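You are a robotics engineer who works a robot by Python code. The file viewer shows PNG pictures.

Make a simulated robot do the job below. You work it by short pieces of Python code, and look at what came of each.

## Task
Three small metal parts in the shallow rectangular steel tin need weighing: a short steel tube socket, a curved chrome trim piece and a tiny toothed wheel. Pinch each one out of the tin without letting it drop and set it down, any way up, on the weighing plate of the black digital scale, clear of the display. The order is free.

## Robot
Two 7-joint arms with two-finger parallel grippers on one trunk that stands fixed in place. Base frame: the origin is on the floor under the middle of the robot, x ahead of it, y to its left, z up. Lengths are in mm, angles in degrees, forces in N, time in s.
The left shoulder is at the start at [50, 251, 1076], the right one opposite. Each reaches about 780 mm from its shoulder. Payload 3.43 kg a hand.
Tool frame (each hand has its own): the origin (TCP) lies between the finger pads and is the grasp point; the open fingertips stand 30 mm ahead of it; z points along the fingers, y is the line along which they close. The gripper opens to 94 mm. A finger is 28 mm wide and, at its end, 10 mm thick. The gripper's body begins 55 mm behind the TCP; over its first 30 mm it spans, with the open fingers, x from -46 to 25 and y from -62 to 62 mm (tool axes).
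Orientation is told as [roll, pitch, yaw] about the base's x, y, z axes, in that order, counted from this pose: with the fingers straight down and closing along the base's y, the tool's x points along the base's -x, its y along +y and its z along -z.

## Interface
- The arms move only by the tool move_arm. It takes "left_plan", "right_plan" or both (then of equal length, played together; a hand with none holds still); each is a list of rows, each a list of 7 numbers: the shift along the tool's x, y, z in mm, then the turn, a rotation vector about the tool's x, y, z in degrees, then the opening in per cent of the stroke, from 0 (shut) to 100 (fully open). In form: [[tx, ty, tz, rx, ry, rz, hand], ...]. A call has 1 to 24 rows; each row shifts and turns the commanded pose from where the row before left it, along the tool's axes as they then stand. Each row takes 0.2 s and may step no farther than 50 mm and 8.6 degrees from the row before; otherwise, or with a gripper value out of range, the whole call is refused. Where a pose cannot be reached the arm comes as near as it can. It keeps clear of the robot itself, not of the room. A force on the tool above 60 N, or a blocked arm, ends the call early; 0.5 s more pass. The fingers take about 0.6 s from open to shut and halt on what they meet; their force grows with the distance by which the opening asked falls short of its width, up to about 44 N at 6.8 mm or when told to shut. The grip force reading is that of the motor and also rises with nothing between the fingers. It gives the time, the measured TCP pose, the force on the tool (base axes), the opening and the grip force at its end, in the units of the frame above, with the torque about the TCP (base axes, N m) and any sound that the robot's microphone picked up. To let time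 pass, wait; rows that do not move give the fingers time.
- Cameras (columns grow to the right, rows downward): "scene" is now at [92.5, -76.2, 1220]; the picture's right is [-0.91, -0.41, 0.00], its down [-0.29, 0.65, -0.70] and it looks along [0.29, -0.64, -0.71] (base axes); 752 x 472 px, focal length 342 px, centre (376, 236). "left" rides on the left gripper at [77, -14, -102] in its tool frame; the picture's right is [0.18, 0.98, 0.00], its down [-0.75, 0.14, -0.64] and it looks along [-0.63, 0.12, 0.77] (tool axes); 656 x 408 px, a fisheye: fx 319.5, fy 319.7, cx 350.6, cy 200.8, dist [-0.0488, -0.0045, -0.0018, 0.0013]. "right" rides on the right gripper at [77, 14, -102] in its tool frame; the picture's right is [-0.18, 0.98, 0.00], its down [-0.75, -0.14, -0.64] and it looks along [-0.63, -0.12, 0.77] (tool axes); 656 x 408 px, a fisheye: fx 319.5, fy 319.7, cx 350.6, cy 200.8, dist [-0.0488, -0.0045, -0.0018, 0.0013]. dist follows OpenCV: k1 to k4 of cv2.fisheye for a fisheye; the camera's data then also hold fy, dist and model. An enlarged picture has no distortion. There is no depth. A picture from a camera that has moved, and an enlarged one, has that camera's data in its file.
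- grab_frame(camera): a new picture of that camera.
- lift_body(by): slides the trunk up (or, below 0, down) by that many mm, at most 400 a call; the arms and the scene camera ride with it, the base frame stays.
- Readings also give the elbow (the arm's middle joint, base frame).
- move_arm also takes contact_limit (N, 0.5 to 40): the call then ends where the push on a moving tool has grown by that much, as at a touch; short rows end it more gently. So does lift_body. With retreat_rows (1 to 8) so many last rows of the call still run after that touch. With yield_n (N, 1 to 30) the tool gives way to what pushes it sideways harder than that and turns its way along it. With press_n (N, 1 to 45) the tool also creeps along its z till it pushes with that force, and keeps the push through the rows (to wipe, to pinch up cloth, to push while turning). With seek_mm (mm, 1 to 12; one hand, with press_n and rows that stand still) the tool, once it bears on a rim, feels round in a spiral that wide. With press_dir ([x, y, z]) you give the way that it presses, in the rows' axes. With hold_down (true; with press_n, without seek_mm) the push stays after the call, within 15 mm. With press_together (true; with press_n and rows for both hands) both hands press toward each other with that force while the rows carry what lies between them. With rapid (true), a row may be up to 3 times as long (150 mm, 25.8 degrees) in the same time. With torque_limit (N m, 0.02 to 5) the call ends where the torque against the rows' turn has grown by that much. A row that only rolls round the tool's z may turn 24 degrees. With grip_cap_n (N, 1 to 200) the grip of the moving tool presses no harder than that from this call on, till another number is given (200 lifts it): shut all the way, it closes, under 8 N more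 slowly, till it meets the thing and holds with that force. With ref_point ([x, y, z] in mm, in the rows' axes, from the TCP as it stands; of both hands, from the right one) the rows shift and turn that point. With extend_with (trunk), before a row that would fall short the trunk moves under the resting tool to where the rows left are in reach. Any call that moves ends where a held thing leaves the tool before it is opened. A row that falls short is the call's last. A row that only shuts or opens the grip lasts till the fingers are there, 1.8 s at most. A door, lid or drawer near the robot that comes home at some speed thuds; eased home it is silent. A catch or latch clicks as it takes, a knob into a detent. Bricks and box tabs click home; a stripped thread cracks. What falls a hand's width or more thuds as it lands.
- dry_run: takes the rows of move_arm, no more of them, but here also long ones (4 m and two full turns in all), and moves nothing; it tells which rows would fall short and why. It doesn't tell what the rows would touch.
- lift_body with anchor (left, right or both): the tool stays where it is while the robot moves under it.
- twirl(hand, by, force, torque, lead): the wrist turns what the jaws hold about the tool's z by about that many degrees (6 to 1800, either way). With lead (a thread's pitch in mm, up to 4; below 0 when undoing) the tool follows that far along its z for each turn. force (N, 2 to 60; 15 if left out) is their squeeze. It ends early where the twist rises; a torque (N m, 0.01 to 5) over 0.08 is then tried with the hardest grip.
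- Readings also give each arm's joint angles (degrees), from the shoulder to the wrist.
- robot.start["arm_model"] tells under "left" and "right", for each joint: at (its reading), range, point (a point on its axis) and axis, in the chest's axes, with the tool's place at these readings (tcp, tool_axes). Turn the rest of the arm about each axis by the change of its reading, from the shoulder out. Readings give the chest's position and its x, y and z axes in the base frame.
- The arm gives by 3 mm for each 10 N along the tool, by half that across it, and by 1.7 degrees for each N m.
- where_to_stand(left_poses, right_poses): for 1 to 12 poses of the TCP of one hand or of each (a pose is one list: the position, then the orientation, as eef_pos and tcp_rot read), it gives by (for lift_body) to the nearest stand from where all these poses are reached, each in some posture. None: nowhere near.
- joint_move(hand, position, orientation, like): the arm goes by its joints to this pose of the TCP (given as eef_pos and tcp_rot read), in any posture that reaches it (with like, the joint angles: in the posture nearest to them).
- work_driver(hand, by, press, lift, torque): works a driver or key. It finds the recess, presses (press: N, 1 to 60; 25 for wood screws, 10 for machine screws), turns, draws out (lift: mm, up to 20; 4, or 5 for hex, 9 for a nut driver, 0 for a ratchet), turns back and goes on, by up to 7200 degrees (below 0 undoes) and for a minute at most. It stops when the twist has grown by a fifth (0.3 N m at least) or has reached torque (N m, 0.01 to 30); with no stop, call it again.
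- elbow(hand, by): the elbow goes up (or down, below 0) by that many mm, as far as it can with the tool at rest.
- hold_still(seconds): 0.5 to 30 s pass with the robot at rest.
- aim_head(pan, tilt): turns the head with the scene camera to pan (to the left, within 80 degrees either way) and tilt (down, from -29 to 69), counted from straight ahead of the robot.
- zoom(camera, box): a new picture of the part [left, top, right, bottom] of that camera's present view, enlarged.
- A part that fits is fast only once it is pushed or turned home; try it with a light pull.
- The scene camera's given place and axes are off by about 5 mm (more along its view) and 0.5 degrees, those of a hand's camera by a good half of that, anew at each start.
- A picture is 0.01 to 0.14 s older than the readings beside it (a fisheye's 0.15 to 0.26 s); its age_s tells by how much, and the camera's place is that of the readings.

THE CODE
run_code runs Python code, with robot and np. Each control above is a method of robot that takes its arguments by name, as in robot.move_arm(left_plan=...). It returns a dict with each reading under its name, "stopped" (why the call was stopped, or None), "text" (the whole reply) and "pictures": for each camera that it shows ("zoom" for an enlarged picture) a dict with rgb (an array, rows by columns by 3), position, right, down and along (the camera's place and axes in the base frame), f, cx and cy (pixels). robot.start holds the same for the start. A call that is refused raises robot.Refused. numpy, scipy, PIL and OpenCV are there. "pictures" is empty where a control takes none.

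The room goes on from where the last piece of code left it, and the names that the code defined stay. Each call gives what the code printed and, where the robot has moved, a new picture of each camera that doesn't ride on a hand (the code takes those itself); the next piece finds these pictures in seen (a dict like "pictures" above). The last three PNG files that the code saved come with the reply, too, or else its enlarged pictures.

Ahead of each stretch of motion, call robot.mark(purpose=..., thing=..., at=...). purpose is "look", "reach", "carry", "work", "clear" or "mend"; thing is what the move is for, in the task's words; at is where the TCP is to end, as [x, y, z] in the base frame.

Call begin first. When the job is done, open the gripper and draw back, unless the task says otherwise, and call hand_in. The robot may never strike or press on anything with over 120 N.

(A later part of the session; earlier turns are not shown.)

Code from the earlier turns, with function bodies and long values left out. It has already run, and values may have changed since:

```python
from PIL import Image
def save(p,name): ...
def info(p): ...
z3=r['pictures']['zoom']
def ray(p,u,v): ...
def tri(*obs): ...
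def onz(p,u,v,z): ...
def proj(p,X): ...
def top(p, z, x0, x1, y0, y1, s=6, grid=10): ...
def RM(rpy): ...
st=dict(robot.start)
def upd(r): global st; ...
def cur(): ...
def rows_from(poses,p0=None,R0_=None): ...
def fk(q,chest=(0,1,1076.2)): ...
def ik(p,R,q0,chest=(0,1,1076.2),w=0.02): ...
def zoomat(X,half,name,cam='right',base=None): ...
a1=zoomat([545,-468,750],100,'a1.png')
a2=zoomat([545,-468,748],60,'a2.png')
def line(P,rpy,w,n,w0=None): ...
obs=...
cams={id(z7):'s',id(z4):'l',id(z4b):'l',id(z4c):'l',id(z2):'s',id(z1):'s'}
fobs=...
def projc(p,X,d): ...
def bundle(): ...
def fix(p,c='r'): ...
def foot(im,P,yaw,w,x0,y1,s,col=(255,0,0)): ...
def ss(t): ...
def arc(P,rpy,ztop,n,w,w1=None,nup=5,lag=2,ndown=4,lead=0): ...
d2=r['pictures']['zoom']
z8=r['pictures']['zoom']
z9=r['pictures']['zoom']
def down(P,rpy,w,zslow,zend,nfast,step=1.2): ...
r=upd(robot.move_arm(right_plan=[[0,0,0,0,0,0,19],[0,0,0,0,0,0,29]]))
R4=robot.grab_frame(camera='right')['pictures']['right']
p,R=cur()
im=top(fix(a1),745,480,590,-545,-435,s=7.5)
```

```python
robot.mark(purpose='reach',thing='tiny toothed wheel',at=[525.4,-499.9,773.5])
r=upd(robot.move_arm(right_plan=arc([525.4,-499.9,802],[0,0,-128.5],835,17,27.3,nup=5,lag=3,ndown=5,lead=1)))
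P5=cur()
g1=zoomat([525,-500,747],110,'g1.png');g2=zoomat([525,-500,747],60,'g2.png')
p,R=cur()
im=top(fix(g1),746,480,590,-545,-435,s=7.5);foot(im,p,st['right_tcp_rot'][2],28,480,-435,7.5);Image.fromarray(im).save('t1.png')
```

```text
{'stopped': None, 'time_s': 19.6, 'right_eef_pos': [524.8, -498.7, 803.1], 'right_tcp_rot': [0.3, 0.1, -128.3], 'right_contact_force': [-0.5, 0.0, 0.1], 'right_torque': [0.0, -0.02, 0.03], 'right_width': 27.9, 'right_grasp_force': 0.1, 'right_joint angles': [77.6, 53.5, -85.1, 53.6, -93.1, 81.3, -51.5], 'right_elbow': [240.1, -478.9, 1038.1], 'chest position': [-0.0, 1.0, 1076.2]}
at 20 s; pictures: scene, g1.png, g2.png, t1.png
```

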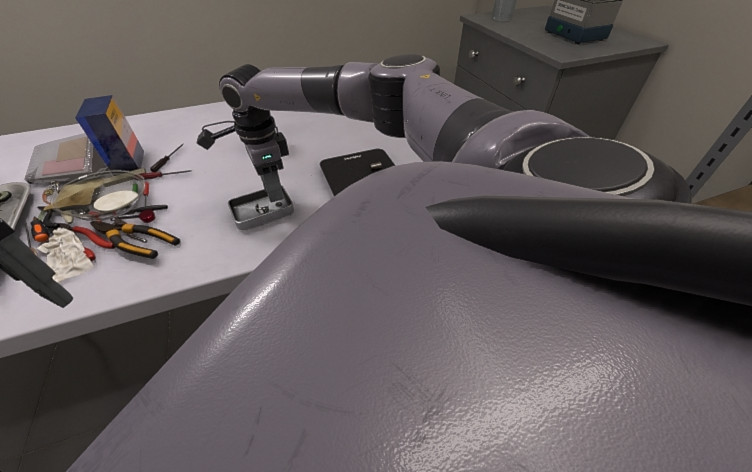

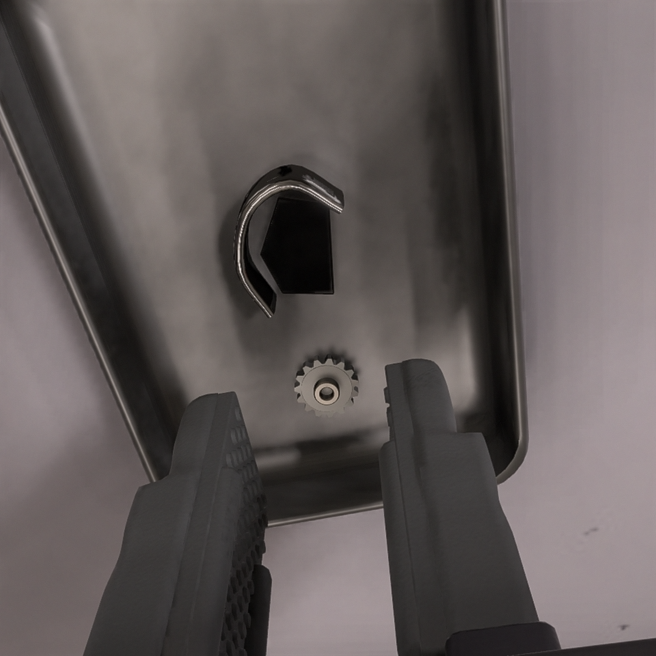

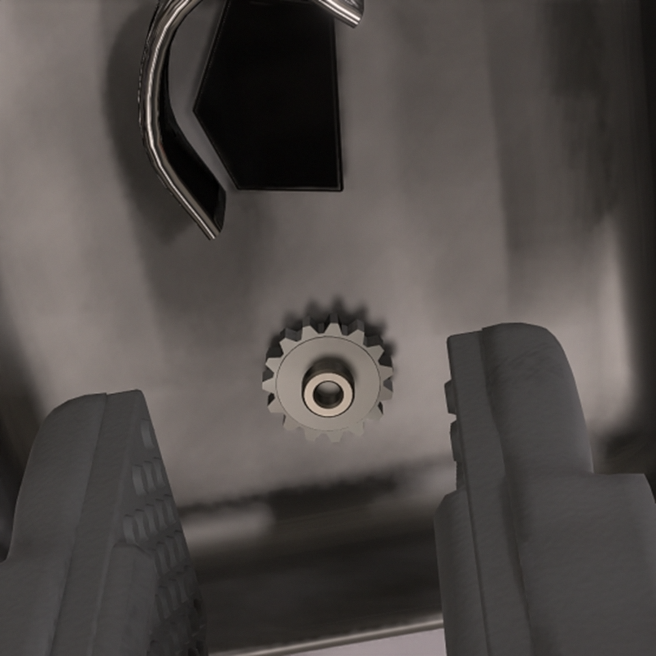

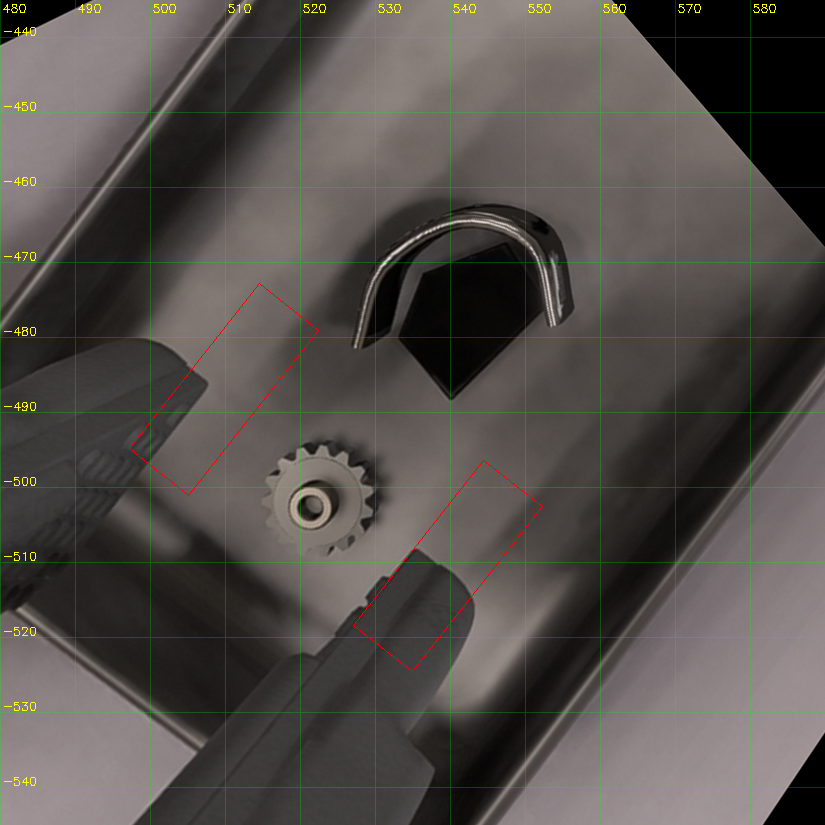

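```python
r=upd(robot.move_arm(right_plan=down([524.3,-499.2],[0.15,0.05,-128.4],27.3,777,768,5,step=1.0),contact_limit=2))
p,R=cur();h1=zoomat(p+R@np.array([0,0,28]),70,'h1.png')
im=top(fix(h1),746,490,560,-535,-465,s=10);foot(im,p,st['right_tcp_rot'][2],28,490,-465,10);Image.fromarray(im).save('t1.png')
```

```text
{'stopped': "stopped in row 10 (right hand): the force on the tool changed by as much as was asked; the commanded pose now lies on the row's line, as far along as the tool got", 'time_s': 22.2, 'right_eef_pos': [525.1, -500.8, 775.1], 'right_tcp_rot': [-0.1, 0.0, -128.8], 'right_contact_force': [0.8, -0.8, 0.4], 'right_torque': [0.04, 0.02, -0.04], 'right_width': 27.9, 'right_grasp_force': 0.1, 'right_joint angles': [74.5, 51.4, -85.2, 49.7, -92.7, 78.3, -53.0], 'right_elbow': [243.5, -469.9, 1025.2], 'chest position': [-0.0, 1.0, 1076.2]}
at 22 s; pictures: scene, h1.png, t1.png
```

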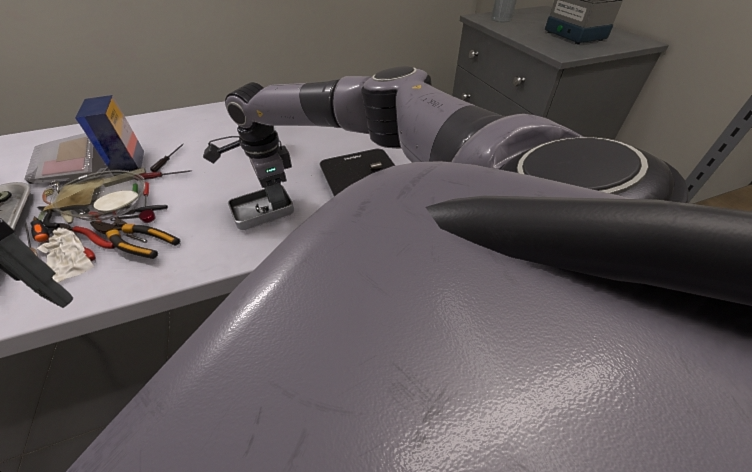

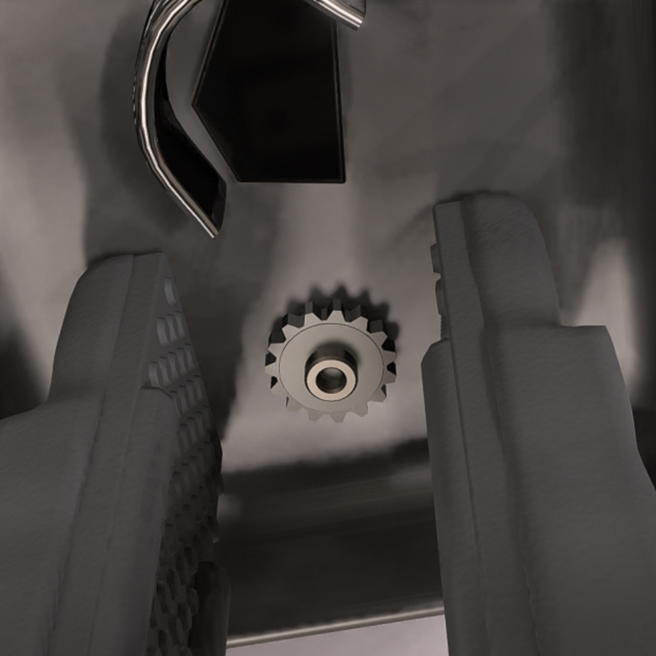

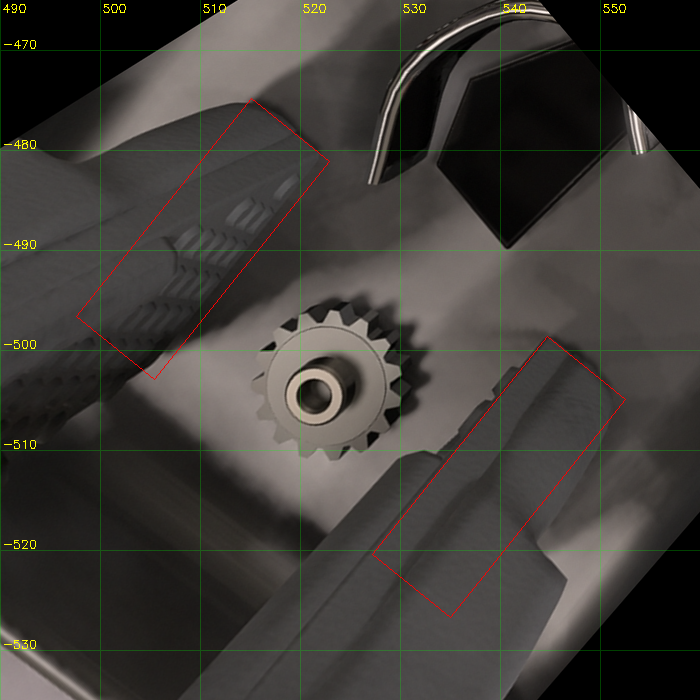

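```python
r=robot.zoom(camera='scene',box=[254,188,298,220]); z10=r['pictures']['zoom']; save(z10,'z8.png')
r=robot.zoom(camera='left',box=[65,92,105,132]); z11=r['pictures']['zoom']; save(z11,'z9.png')
cams.update({id(z10):'s',id(z11):'l'})
P6=cur()
obs['hub']+=[(g2,328,394),(h1,331,380)]
obs['tipA']+=[(g2,214,237),(h1,215,235)]
obs['tipB']+=[(g2,360,19),(h1,362,23)]
obs['tab']+=[(g2,342,190),(h1,345,183)]
obs['tab3']=[(g2,193,111),(h1,192,104),(a2,317,413)]
obs['disc']=[(g2,327,383),(h1,331,362),(a2,413,575)]
obs.pop('tab2')
fobs+=[(h1,P6,27.9,1,-1,164,252),(h1,P6,27.9,1,1,432,206)]
D=bundle()
```

```text
cost 72.30834358339256 145
[ 2.43  1.25 -5.84  0.21 -0.73 -0.01 -3.18  0.2   0.7  -0.45 -0.4   0.03
 -2.51 -0.26 -1.61  0.01 -0.51  0.09 -0.07  0.6   0.44]
hub [ 523.2 -502.5  749.4] [0.3 0.3 0.9]
tipA [ 531.4 -480.2  755. ] [0.3 0.3 0.9]
tipB [ 556.6 -477.5  755.9] [0.3 0.3 1. ]
tipAbot [ 532.3 -480.5  743.8] [0.4 0.4 1. ]
tab [ 540.8 -489.3  746.4] [0.4 0.4 1.2]
sockN [ 565.3 -442.7  749.8] [0.4 0.4 1.1]
disp1 [ 337.7 -558.6  756.7] [0.4 0.4 0.9]
disp2 [ 355.5 -576.1  756.8] [0.4 0.3 0.9]
disp3 [ 312.8 -618.4  757.7] [0.5 0.4 1.1]
disp4 [ 295.7 -601.2  758.1] [0.5 0.4 1. ]
H [ 464.  -699.1  758.2] [0.4 0.8 1.8]
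r [ 435.3 -726.5  759.9] [0.4 0.9 1.7]
tab3 [ 537.7 -472.1  747.8] [1.  0.6 2.7]
disc [ 523.9 -501.7  748.2] [1.6 1.4 3.5]
at 22 s; pictures: z8.png, z9.png
```

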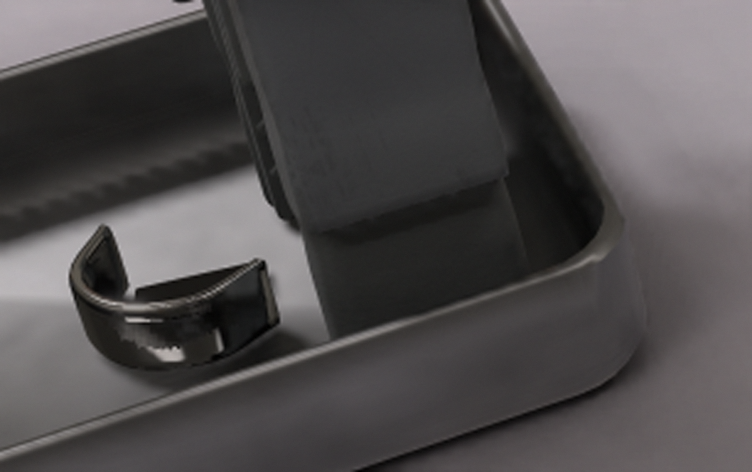

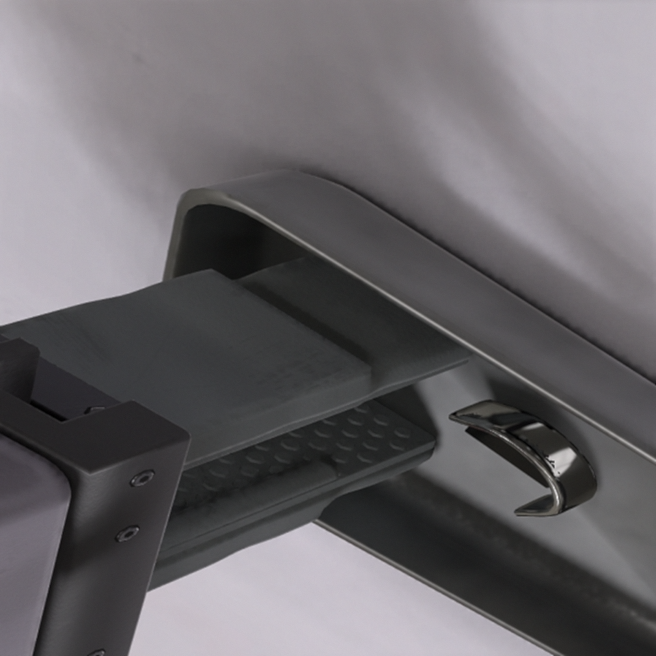

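```python
r=upd(robot.move_arm(right_plan=[[0,0,0,0,0,0,29]]*3+[[0,0,0,0,0,0,0]]*3,press_n=1.5,grip_cap_n=9));print(r['text'][-300:])
p,R=cur();h2=zoomat(p+R@np.array([0,0,28]),70,'h1.png')
```

```text
{'stopped': None, 'time_s': 25.4, 'right_eef_pos': [524.9, -500.5, 775.1], 'right_tcp_rot': [0.0, 0.1, -128.8], 'right_contact_force': [0.7, -0.2, 3.2], 'right_mean force': [-0.09, -0.25, 1.35], 'right_torque': [0.0, 0.0, 0.02], 'right_width': 11.3, 'right_grasp_force': 9.8, 'right_joint angles': [74.4, 51.6, -85.1, 50.0, -92.7, 78.2, -52.9], 'right_elbow': [242.0, -471.2, 1023.1], 'chest position': [-0.1, 1.1, 1076.2]}
, -52.9]
right_elbow: [242.0, -471.2, 1023.1]
right joints allow a turn about the tool's z of: [220.0, -120.0]
trunk travel left (down, up): [-291.0, 140.0]
chest position: [-0.1, 1.1, 1076.2]
chest axes: [[1.0, 0.0, 0.0002], [0.0, 1.0, -0.0002], [-0.0002, 0.0002, 1.0]]
head pan, tilt: [-65.9, 45.4]
at 25 s; pictures: scene, h1.png
```

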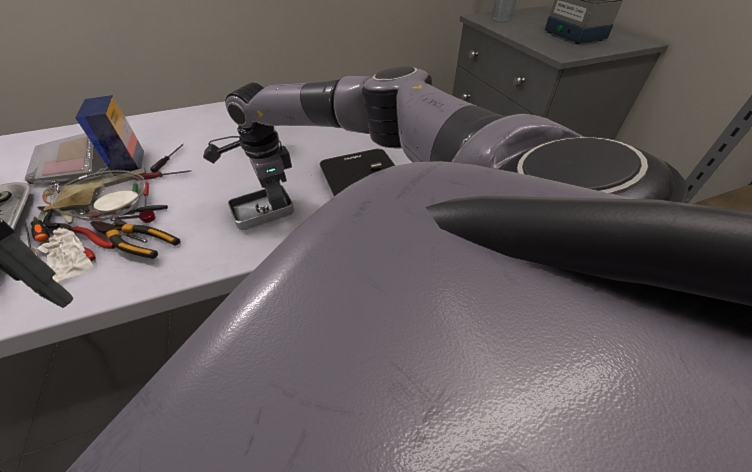

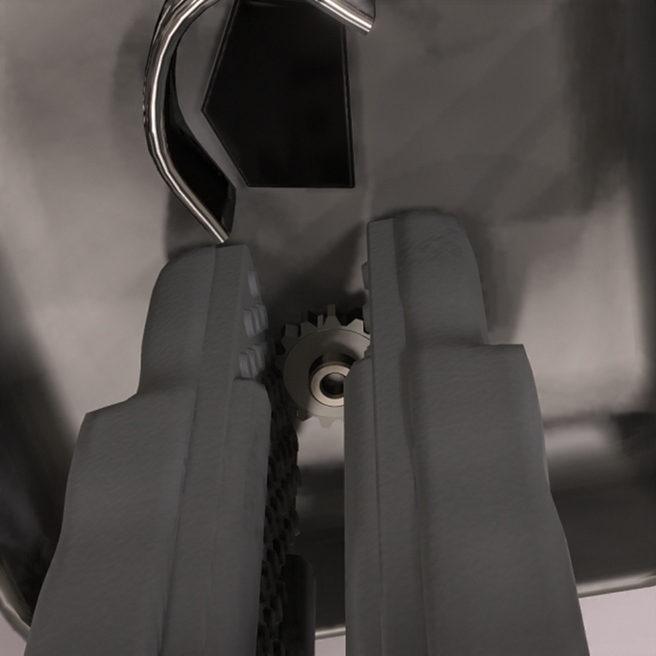

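```python
robot.mark(purpose='carry',thing='tiny toothed wheel',at=[408,-660,788])
r=upd(robot.move_arm(right_plan=[[0,0,-2,0,0,0,0],[0,0,-4,0,0,0,0]]))
p,R=cur();h3=zoomat(p+R@np.array([0,0,28]),70,'h1.png')
```

```text
{'stopped': None, 'time_s': 26.2, 'right_eef_pos': [524.2, -500.4, 778.7], 'right_tcp_rot': [0.0, 0.1, -128.8], 'right_contact_force': [-1.0, 0.8, -0.2], 'right_torque': [-0.01, 0.0, -0.02], 'right_width': 11.3, 'right_grasp_force': 10.2, 'right_joint angles': [75.0, 52.1, -85.1, 50.8, -92.8, 78.8, -52.5], 'right_elbow': [242.1, -475.6, 1025.6], 'chest position': [-0.0, 1.0, 1076.2]}
at 26 s; pictures: scene, h1.png
```

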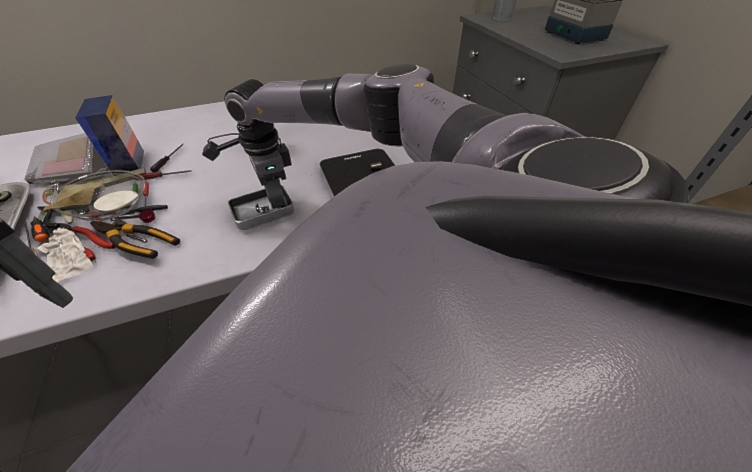

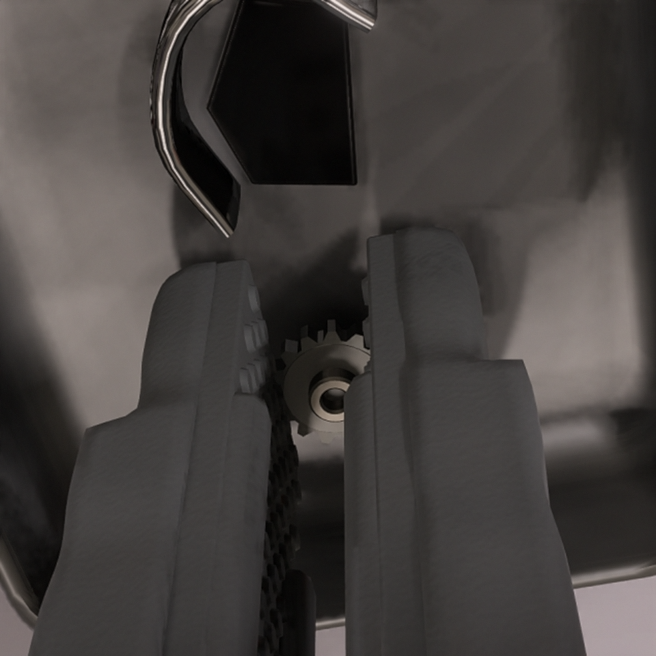

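```python
r=upd(robot.move_arm(right_plan=arc([409,-659,802],[0,0,-128.8],826,15,0,nup=5,lag=3,ndown=5,lead=1)))
if r['stopped'] is None and r['right_width']>10:
    r=upd(robot.move_arm(right_plan=[[0,0,4.5,0,0,0,0],[0,0,4,0,0,0,0],[0,0,2.5,0,0,0,0]]+[[0,0,1,0,0,0,0]]*9,contact_limit=2))
R4=robot.grab_frame(camera='right')['pictures']['right'];save(R4,'r3.png')
p,R=cur();h4=zoomat(p+R@np.array([0,0,28]),70,'h1.png')
```

```text
{'stopped': None, 'time_s': 29.4, 'right_eef_pos': [408.7, -658.0, 803.4], 'right_tcp_rot': [0.0, 0.1, -128.8], 'right_contact_force': [0.9, -0.2, -0.3], 'right_torque': [0.01, -0.02, 0.01], 'right_width': 11.3, 'right_grasp_force': 9.9, 'right_joint angles': [72.4, 71.9, -82.4, 49.1, -88.0, 79.5, -74.6], 'right_elbow': [160.5, -529.2, 1046.5], 'chest position': [-0.0, 1.0, 1076.2]}
{'stopped': "stopped in row 9 (right hand): the force on the tool changed by as much as was asked; the commanded pose now lies on the row's line, as far along as the tool got", 'time_s': 31.7, 'right_eef_pos': [409.5, -659.1, 787.5], 'right_tcp_rot': [0.0, 0.1, -128.8], 'right_contact_force': [0.8, 0.2, 0.1], 'right_torque': [0.01, -0.02, 0.0], 'right_width': 11.3, 'right_grasp_force': 10.0, 'right_joint angles': [70.5, 70.6, -82.6, 47.1, -87.2, 77.6, -75.5], 'right_elbow': [161.6, -524.1, 1037.7], 'chest position': [-0.0, 1.0, 1076.2]}
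at 32 s; pictures: scene, r3.png, h1.png
```

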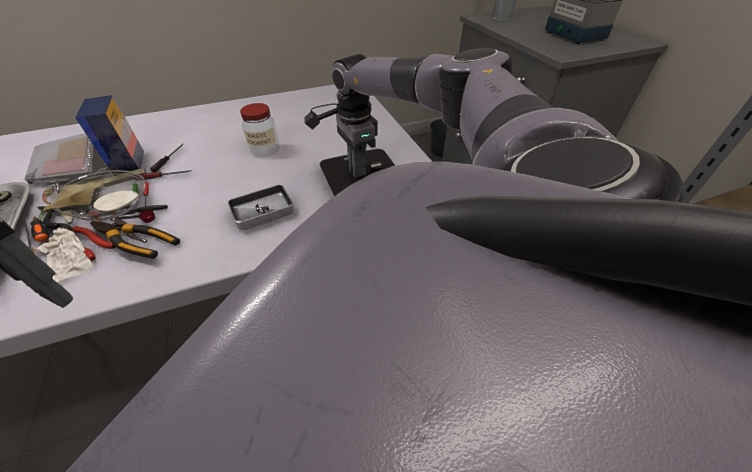

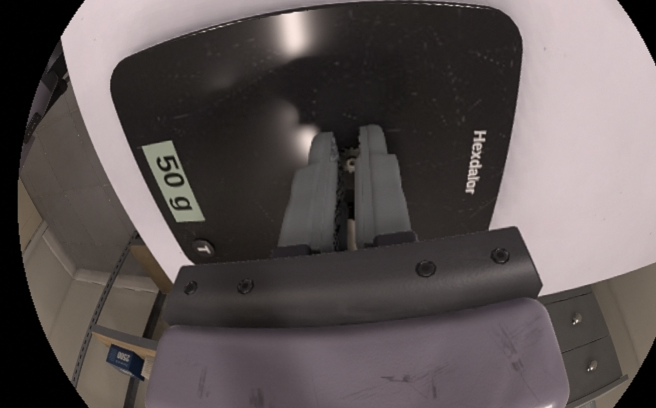

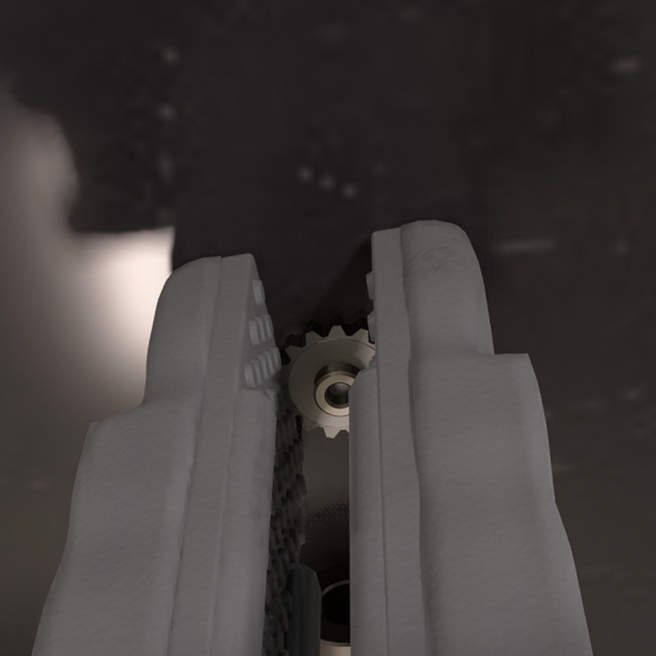

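```python
robot.mark(purpose='clear',thing='tiny toothed wheel',at=[409.5,-659.1,825])
r=upd(robot.move_arm(right_plan=[[0,0,0,0,0,0,19],[0,0,-0.5,0,0,0,39]]))
p,R=cur();h5=zoomat(p+R@np.array([0,0,28]),70,'h1.png')
robot.mark(purpose='reach',thing='curved chrome trim piece',at=[543.6,-474.9,777.5])
r=upd(robot.move_arm(right_plan=arc([543.6,-474.9,803],[0,0,-83.9],830,16,36.7,nup=5,lag=3,ndown=5,lead=1)))
P7=cur();p,R=cur()
i1=zoomat([544,-475,748],110,'g1.png')
im=top(fix(i1),755.4,490,600,-530,-420,s=7.5);foot(im,p,st['right_tcp_rot'][2],37,490,-420,7.5);Image.fromarray(im).save('t1.png')
```

```text
{'stopped': None, 'time_s': 32.9, 'right_eef_pos': [408.3, -660.6, 789.3], 'right_tcp_rot': [0.0, 0.1, -128.8], 'right_contact_force': [0.1, -0.7, 0.6], 'right_torque': [-0.01, -0.02, -0.01], 'right_width': 36.7, 'right_grasp_force': 0.0, 'right_joint angles': [70.6, 70.7, -82.5, 47.2, -87.2, 77.7, -75.4], 'right_elbow': [160.9, -525.6, 1037.1], 'chest position': [-0.0, 1.0, 1076.2]}
{'stopped': None, 'time_s': 36.6, 'right_eef_pos': [546.0, -473.0, 800.7], 'right_tcp_rot': [-0.3, -0.2, -83.7], 'right_contact_force': [0.2, -0.1, 0.0], 'right_torque': [0.0, -0.01, -0.02], 'right_width': 36.7, 'right_grasp_force': 0.1, 'right_joint angles': [76.7, 47.4, -81.9, 48.7, -95.8, 83.1, -95.2], 'right_elbow': [262.2, -456.8, 1028.6], 'chest position': [-0.0, 1.0, 1076.2]}
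at 37 s; pictures: scene, h1.png, g1.png, t1.png
```

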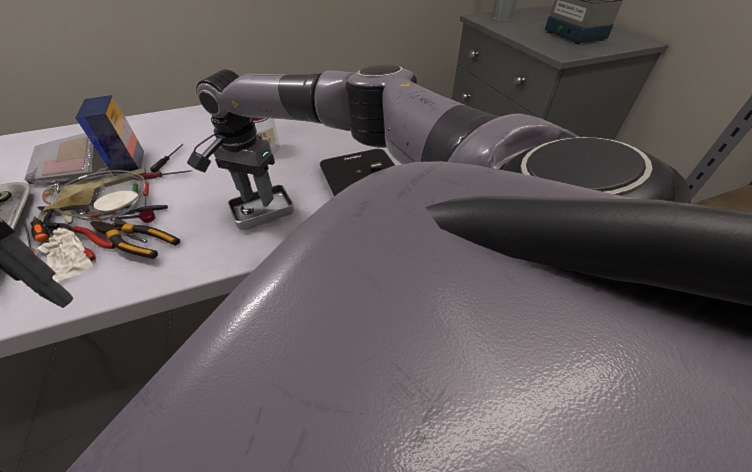

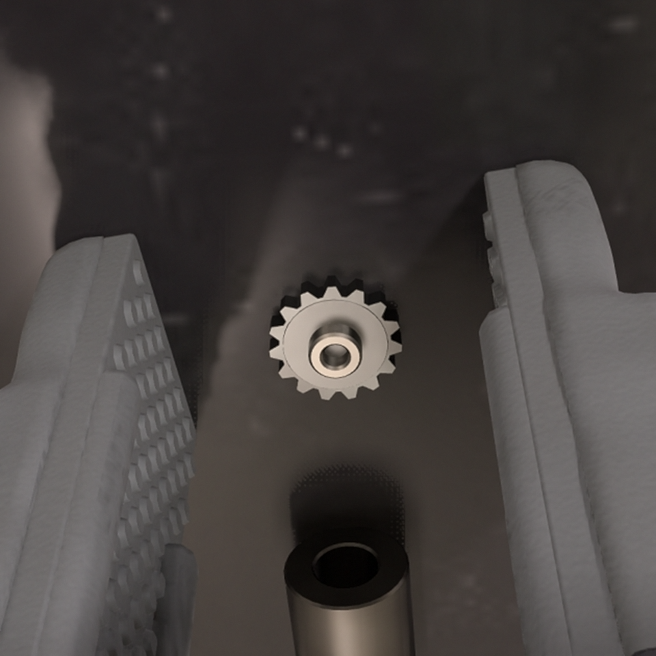

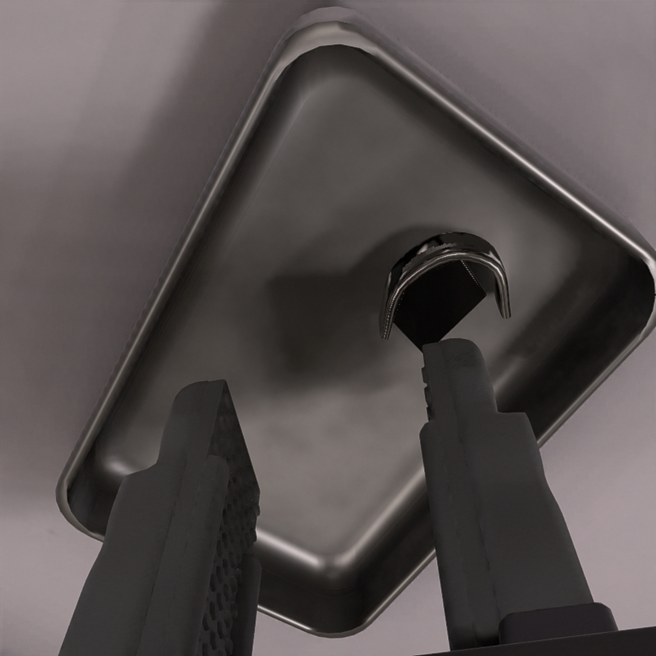

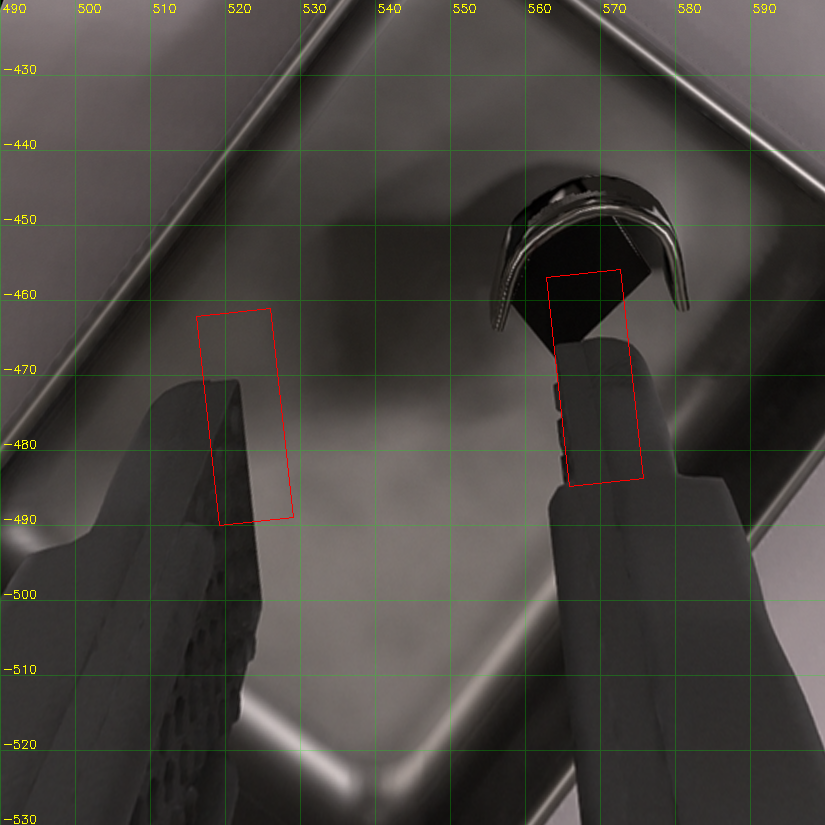

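```python
r=robot.zoom(camera='scene',box=[222,178,302,236]); z12=r['pictures']['zoom']; save(z12,'z8.png')
r=robot.zoom(camera='left',box=[55,85,135,165]); z13=r['pictures']['zoom']; save(z13,'z9.png')
cams.update({id(z12):'s',id(z13):'l'})
i2=zoomat([568,-456,750],50,'g2.png')
```

```text
at 37 s; pictures: z8.png, z9.png, g2.png
```

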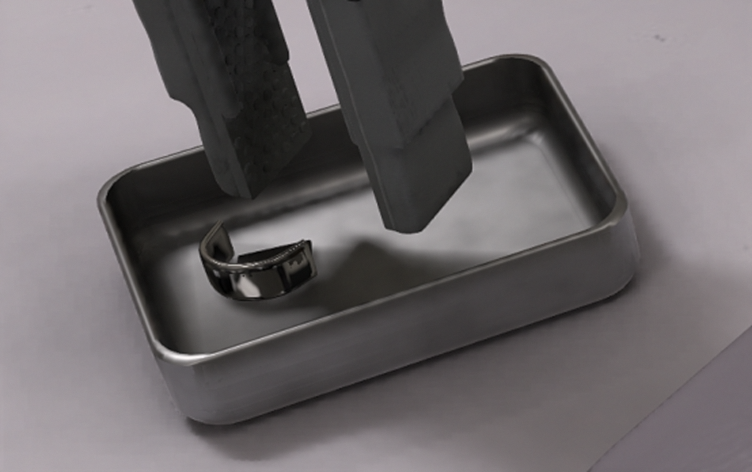

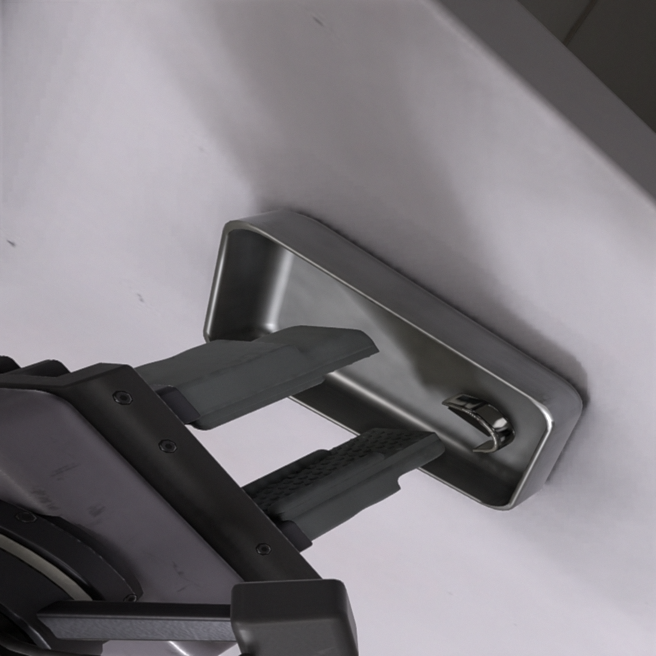

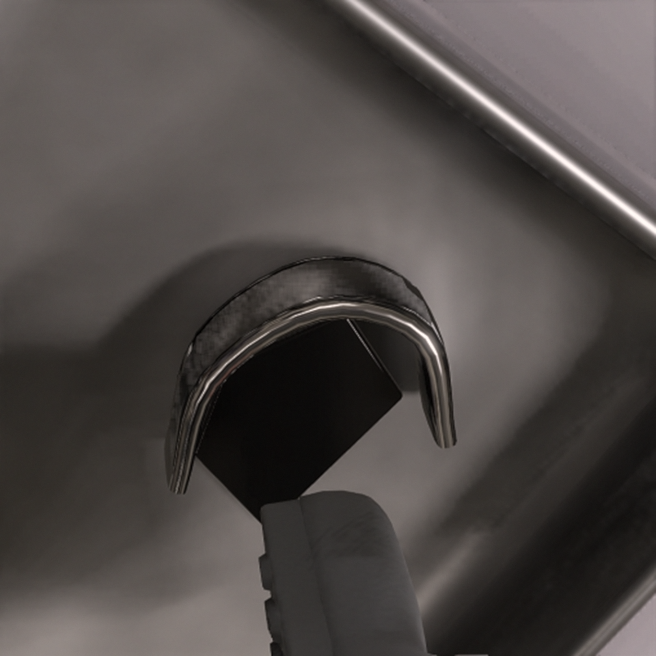

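```python
def onplane(p,u,v,P0,n):
    o,d=ray(p,u,v);return o+d*((P0-o)@n)/(d@n)
p,R=P6
for uv in[(432,206),(462,201),(500,194),(535,215),(557,325),(607,326),(633,440),(164,252),(135,255),(85,272),(48,400),(0,418)]:
    print(uv,(R.T@(onplane(fix(h1),*uv,p+R[:,0]*14,R[:,0])-p)).round(1))
print('A',tri((fix(i2),177,492),(fix(z12,'s'),303,242),(fix(z13,'l'),443,403)))
print('B',tri((fix(i2),447,446),(fix(z12,'s'),219,222),(fix(z13,'l'),473,450)))
ims=[top(q,765,530,620,-500,-400,s=6) for q in(fix(i1),fix(a1),fix(z3),fix(z12,'s'))]
Image.fromarray(np.vstack([np.hstack(ims[:2]),np.hstack(ims[2:])])).save('t1.png')
ims=[top(q,745,530,620,-500,-400,s=6) for q in(fix(i1),fix(a1),fix(z3),fix(z12,'s'))]
Image.fromarray(np.vstack([np.hstack(ims[:2]),np.hstack(ims[2:])])).save('t2.png')
```

```text
(432, 206) [14.  14.1 29.2]
(462, 201) [14.  17.2 29.1]
(500, 194) [14.  21.2 29.2]
(535, 215) [14.  24.2 23.3]
(557, 325) [14.  23.8  2.2]
(607, 326) [14.  27.9  0.7]
(633, 440) [ 14.   27.4 -16.3]
(164, 252) [ 14.  -14.9  29.4]
(135, 255) [ 14.  -18.2  29.9]
(85, 272) [ 14.  -23.6  28. ]
(48, 400) [ 14.  -23.7   3.5]
(0, 418) [ 14.  -28.1   1.7]
A (array([ 556.5, -462.9,  755.8]), [0.8, 0.9, 0.1])
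B (array([ 581. , -460.3,  756.2]), [0.7, 1.0, 0.4])
at 37 s; pictures: t1.png, t2.png
```

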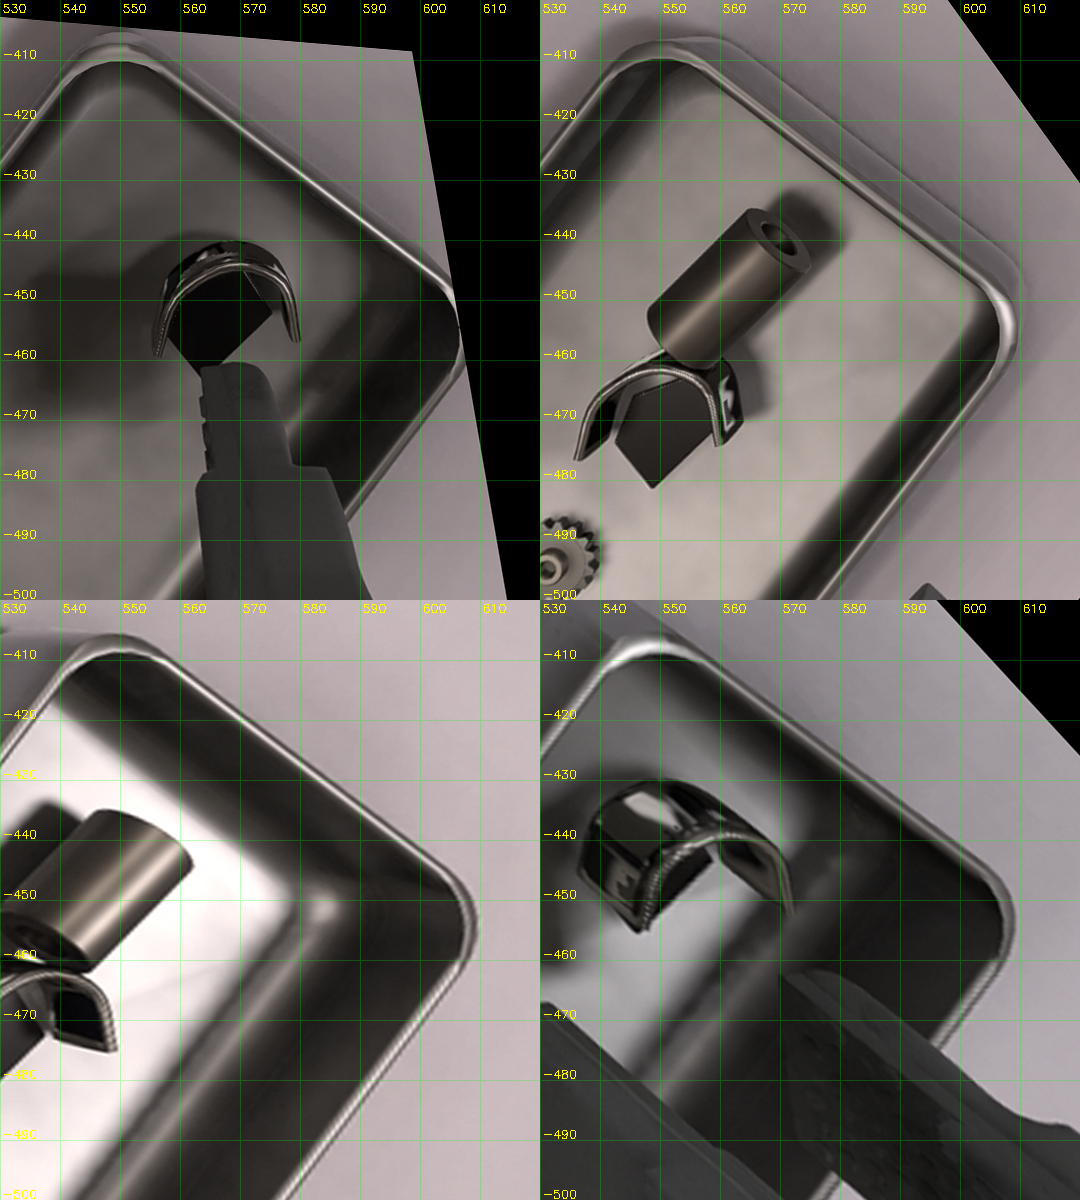

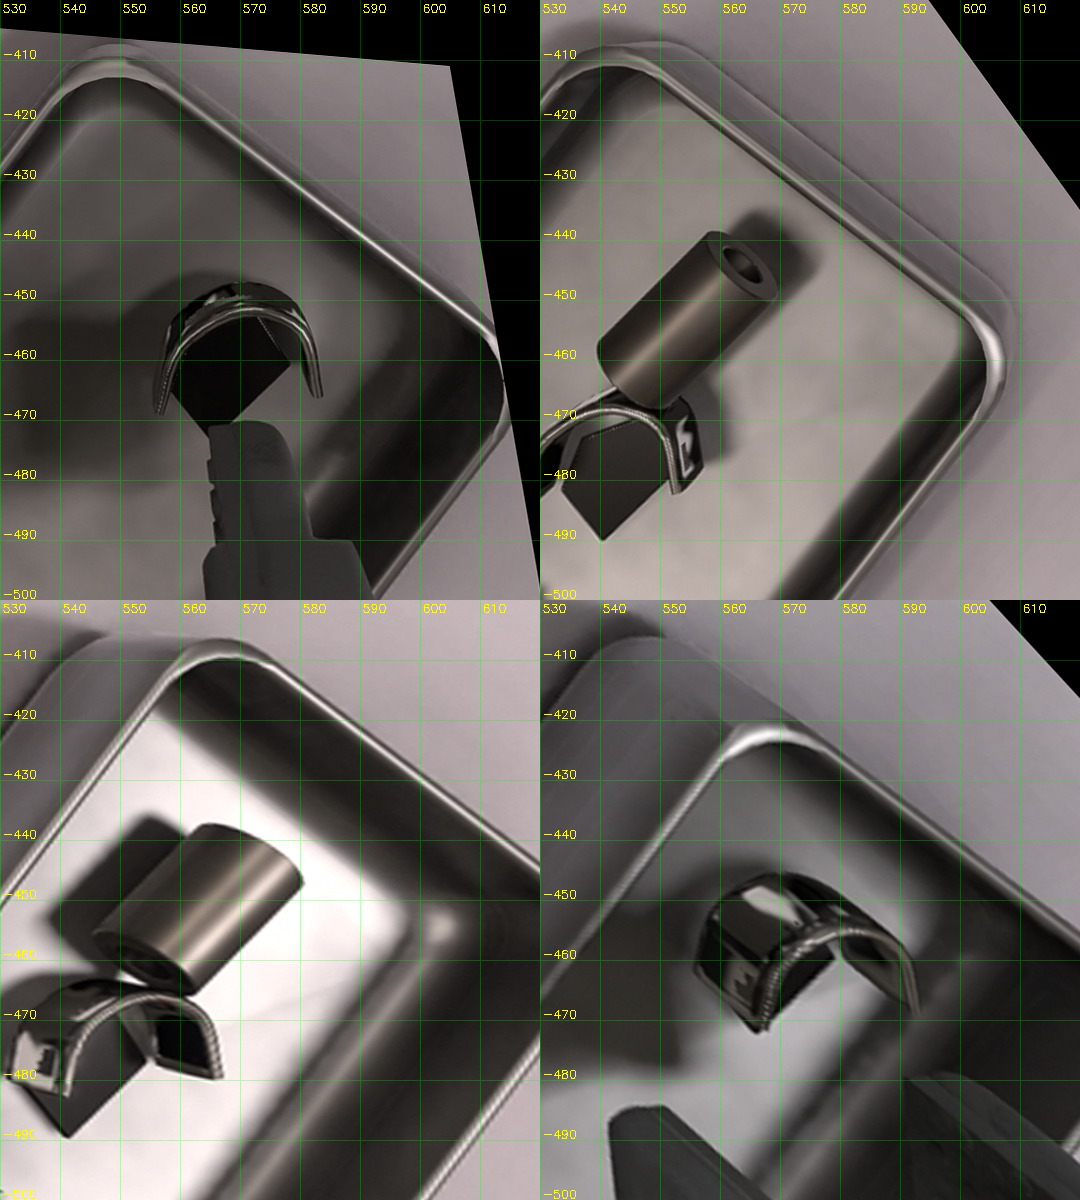

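```python
robot.mark(purpose='reach',thing='curved chrome trim piece',at=[567.5,-458.9,776.5])
r=upd(robot.move_arm(right_plan=line([567.5,-458.9,799.5],[0,0,-39.5],33.3,8)))
def check(z=755.8):
    p,R=cur()
    j=zoomat([568,-458,750],90,'g1.png')
    a=top(fix(j),z,525,615,-500,-410,s=6);foot(a,p,st['right_tcp_rot'][2],st['right_width'],525,-410,6)
    b=top(fix(j),765,525,615,-500,-410,s=6);foot(b,p,st['right_tcp_rot'][2],st['right_width'],525,-410,6)
    Image.fromarray(np.hstack([a,b])).save('t1.png');return j
j1=check()
```

```text
{'stopped': None, 'time_s': 38.6, 'right_eef_pos': [566.5, -459.4, 800.0], 'right_tcp_rot': [-0.2, -0.1, -39.5], 'right_contact_force': [-0.7, 0.2, -1.1], 'right_torque': [-0.04, -0.01, -0.02], 'right_width': 32.6, 'right_grasp_force': 0.1, 'right_joint angles': [77.8, 41.3, -82.5, 40.5, -95.7, 82.8, -141.4], 'right_elbow': [282.6, -434.4, 1028.7], 'chest position': [-0.0, 1.0, 1076.2]}
at 39 s; pictures: scene, g1.png, t1.png
```

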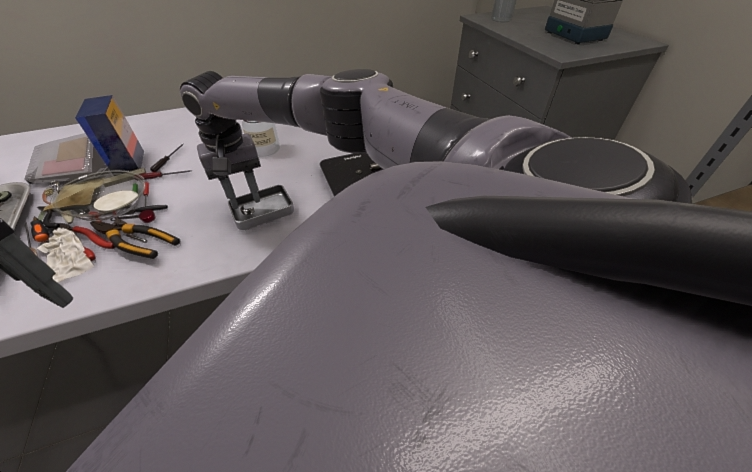

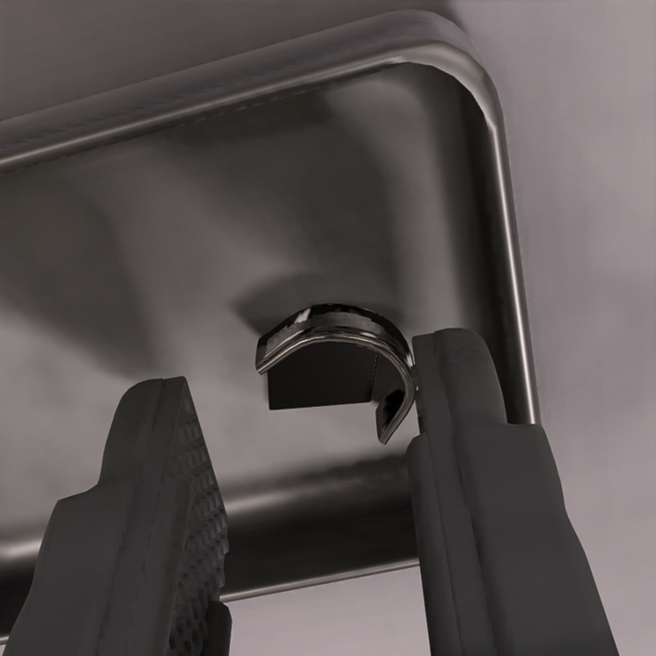

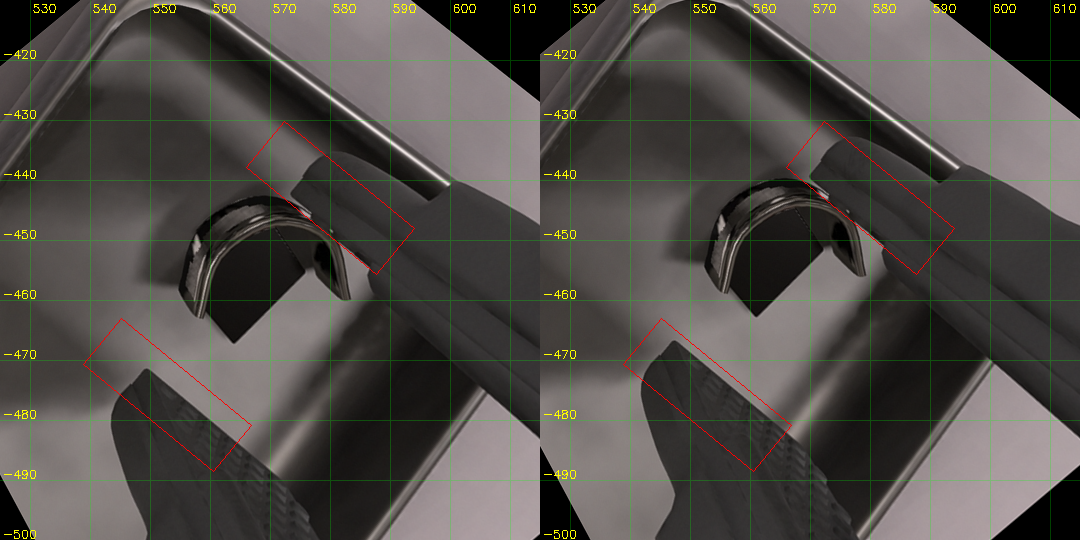

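```python
w=33.3/94*100
r=upd(robot.move_arm(right_plan=[[0,1.3,2.5,0,0,0,w],[0,1.0,4,0,0,0,w],[0,0,4,0,0,0,w]],contact_limit=2.5))
j2=check()
r=robot.zoom(camera='scene',box=[222,186,274,222]); save(r['pictures']['zoom'],'z8.png')
```

```text
{'stopped': None, 'time_s': 39.6, 'right_eef_pos': [568.1, -456.8, 788.0], 'right_tcp_rot': [-0.4, 0.0, -39.7], 'right_contact_force': [1.2, -0.2, 0.2], 'right_torque': [-0.01, -0.01, 0.0], 'right_width': 32.6, 'right_grasp_force': 0.0, 'right_joint angles': [76.8, 40.2, -82.5, 38.6, -95.7, 81.6, -142.1], 'right_elbow': [284.8, -427.9, 1022.3], 'chest position': [-0.0, 1.0, 1076.2]}
at 40 s; pictures: scene, g1.png, t1.png, z8.png
```

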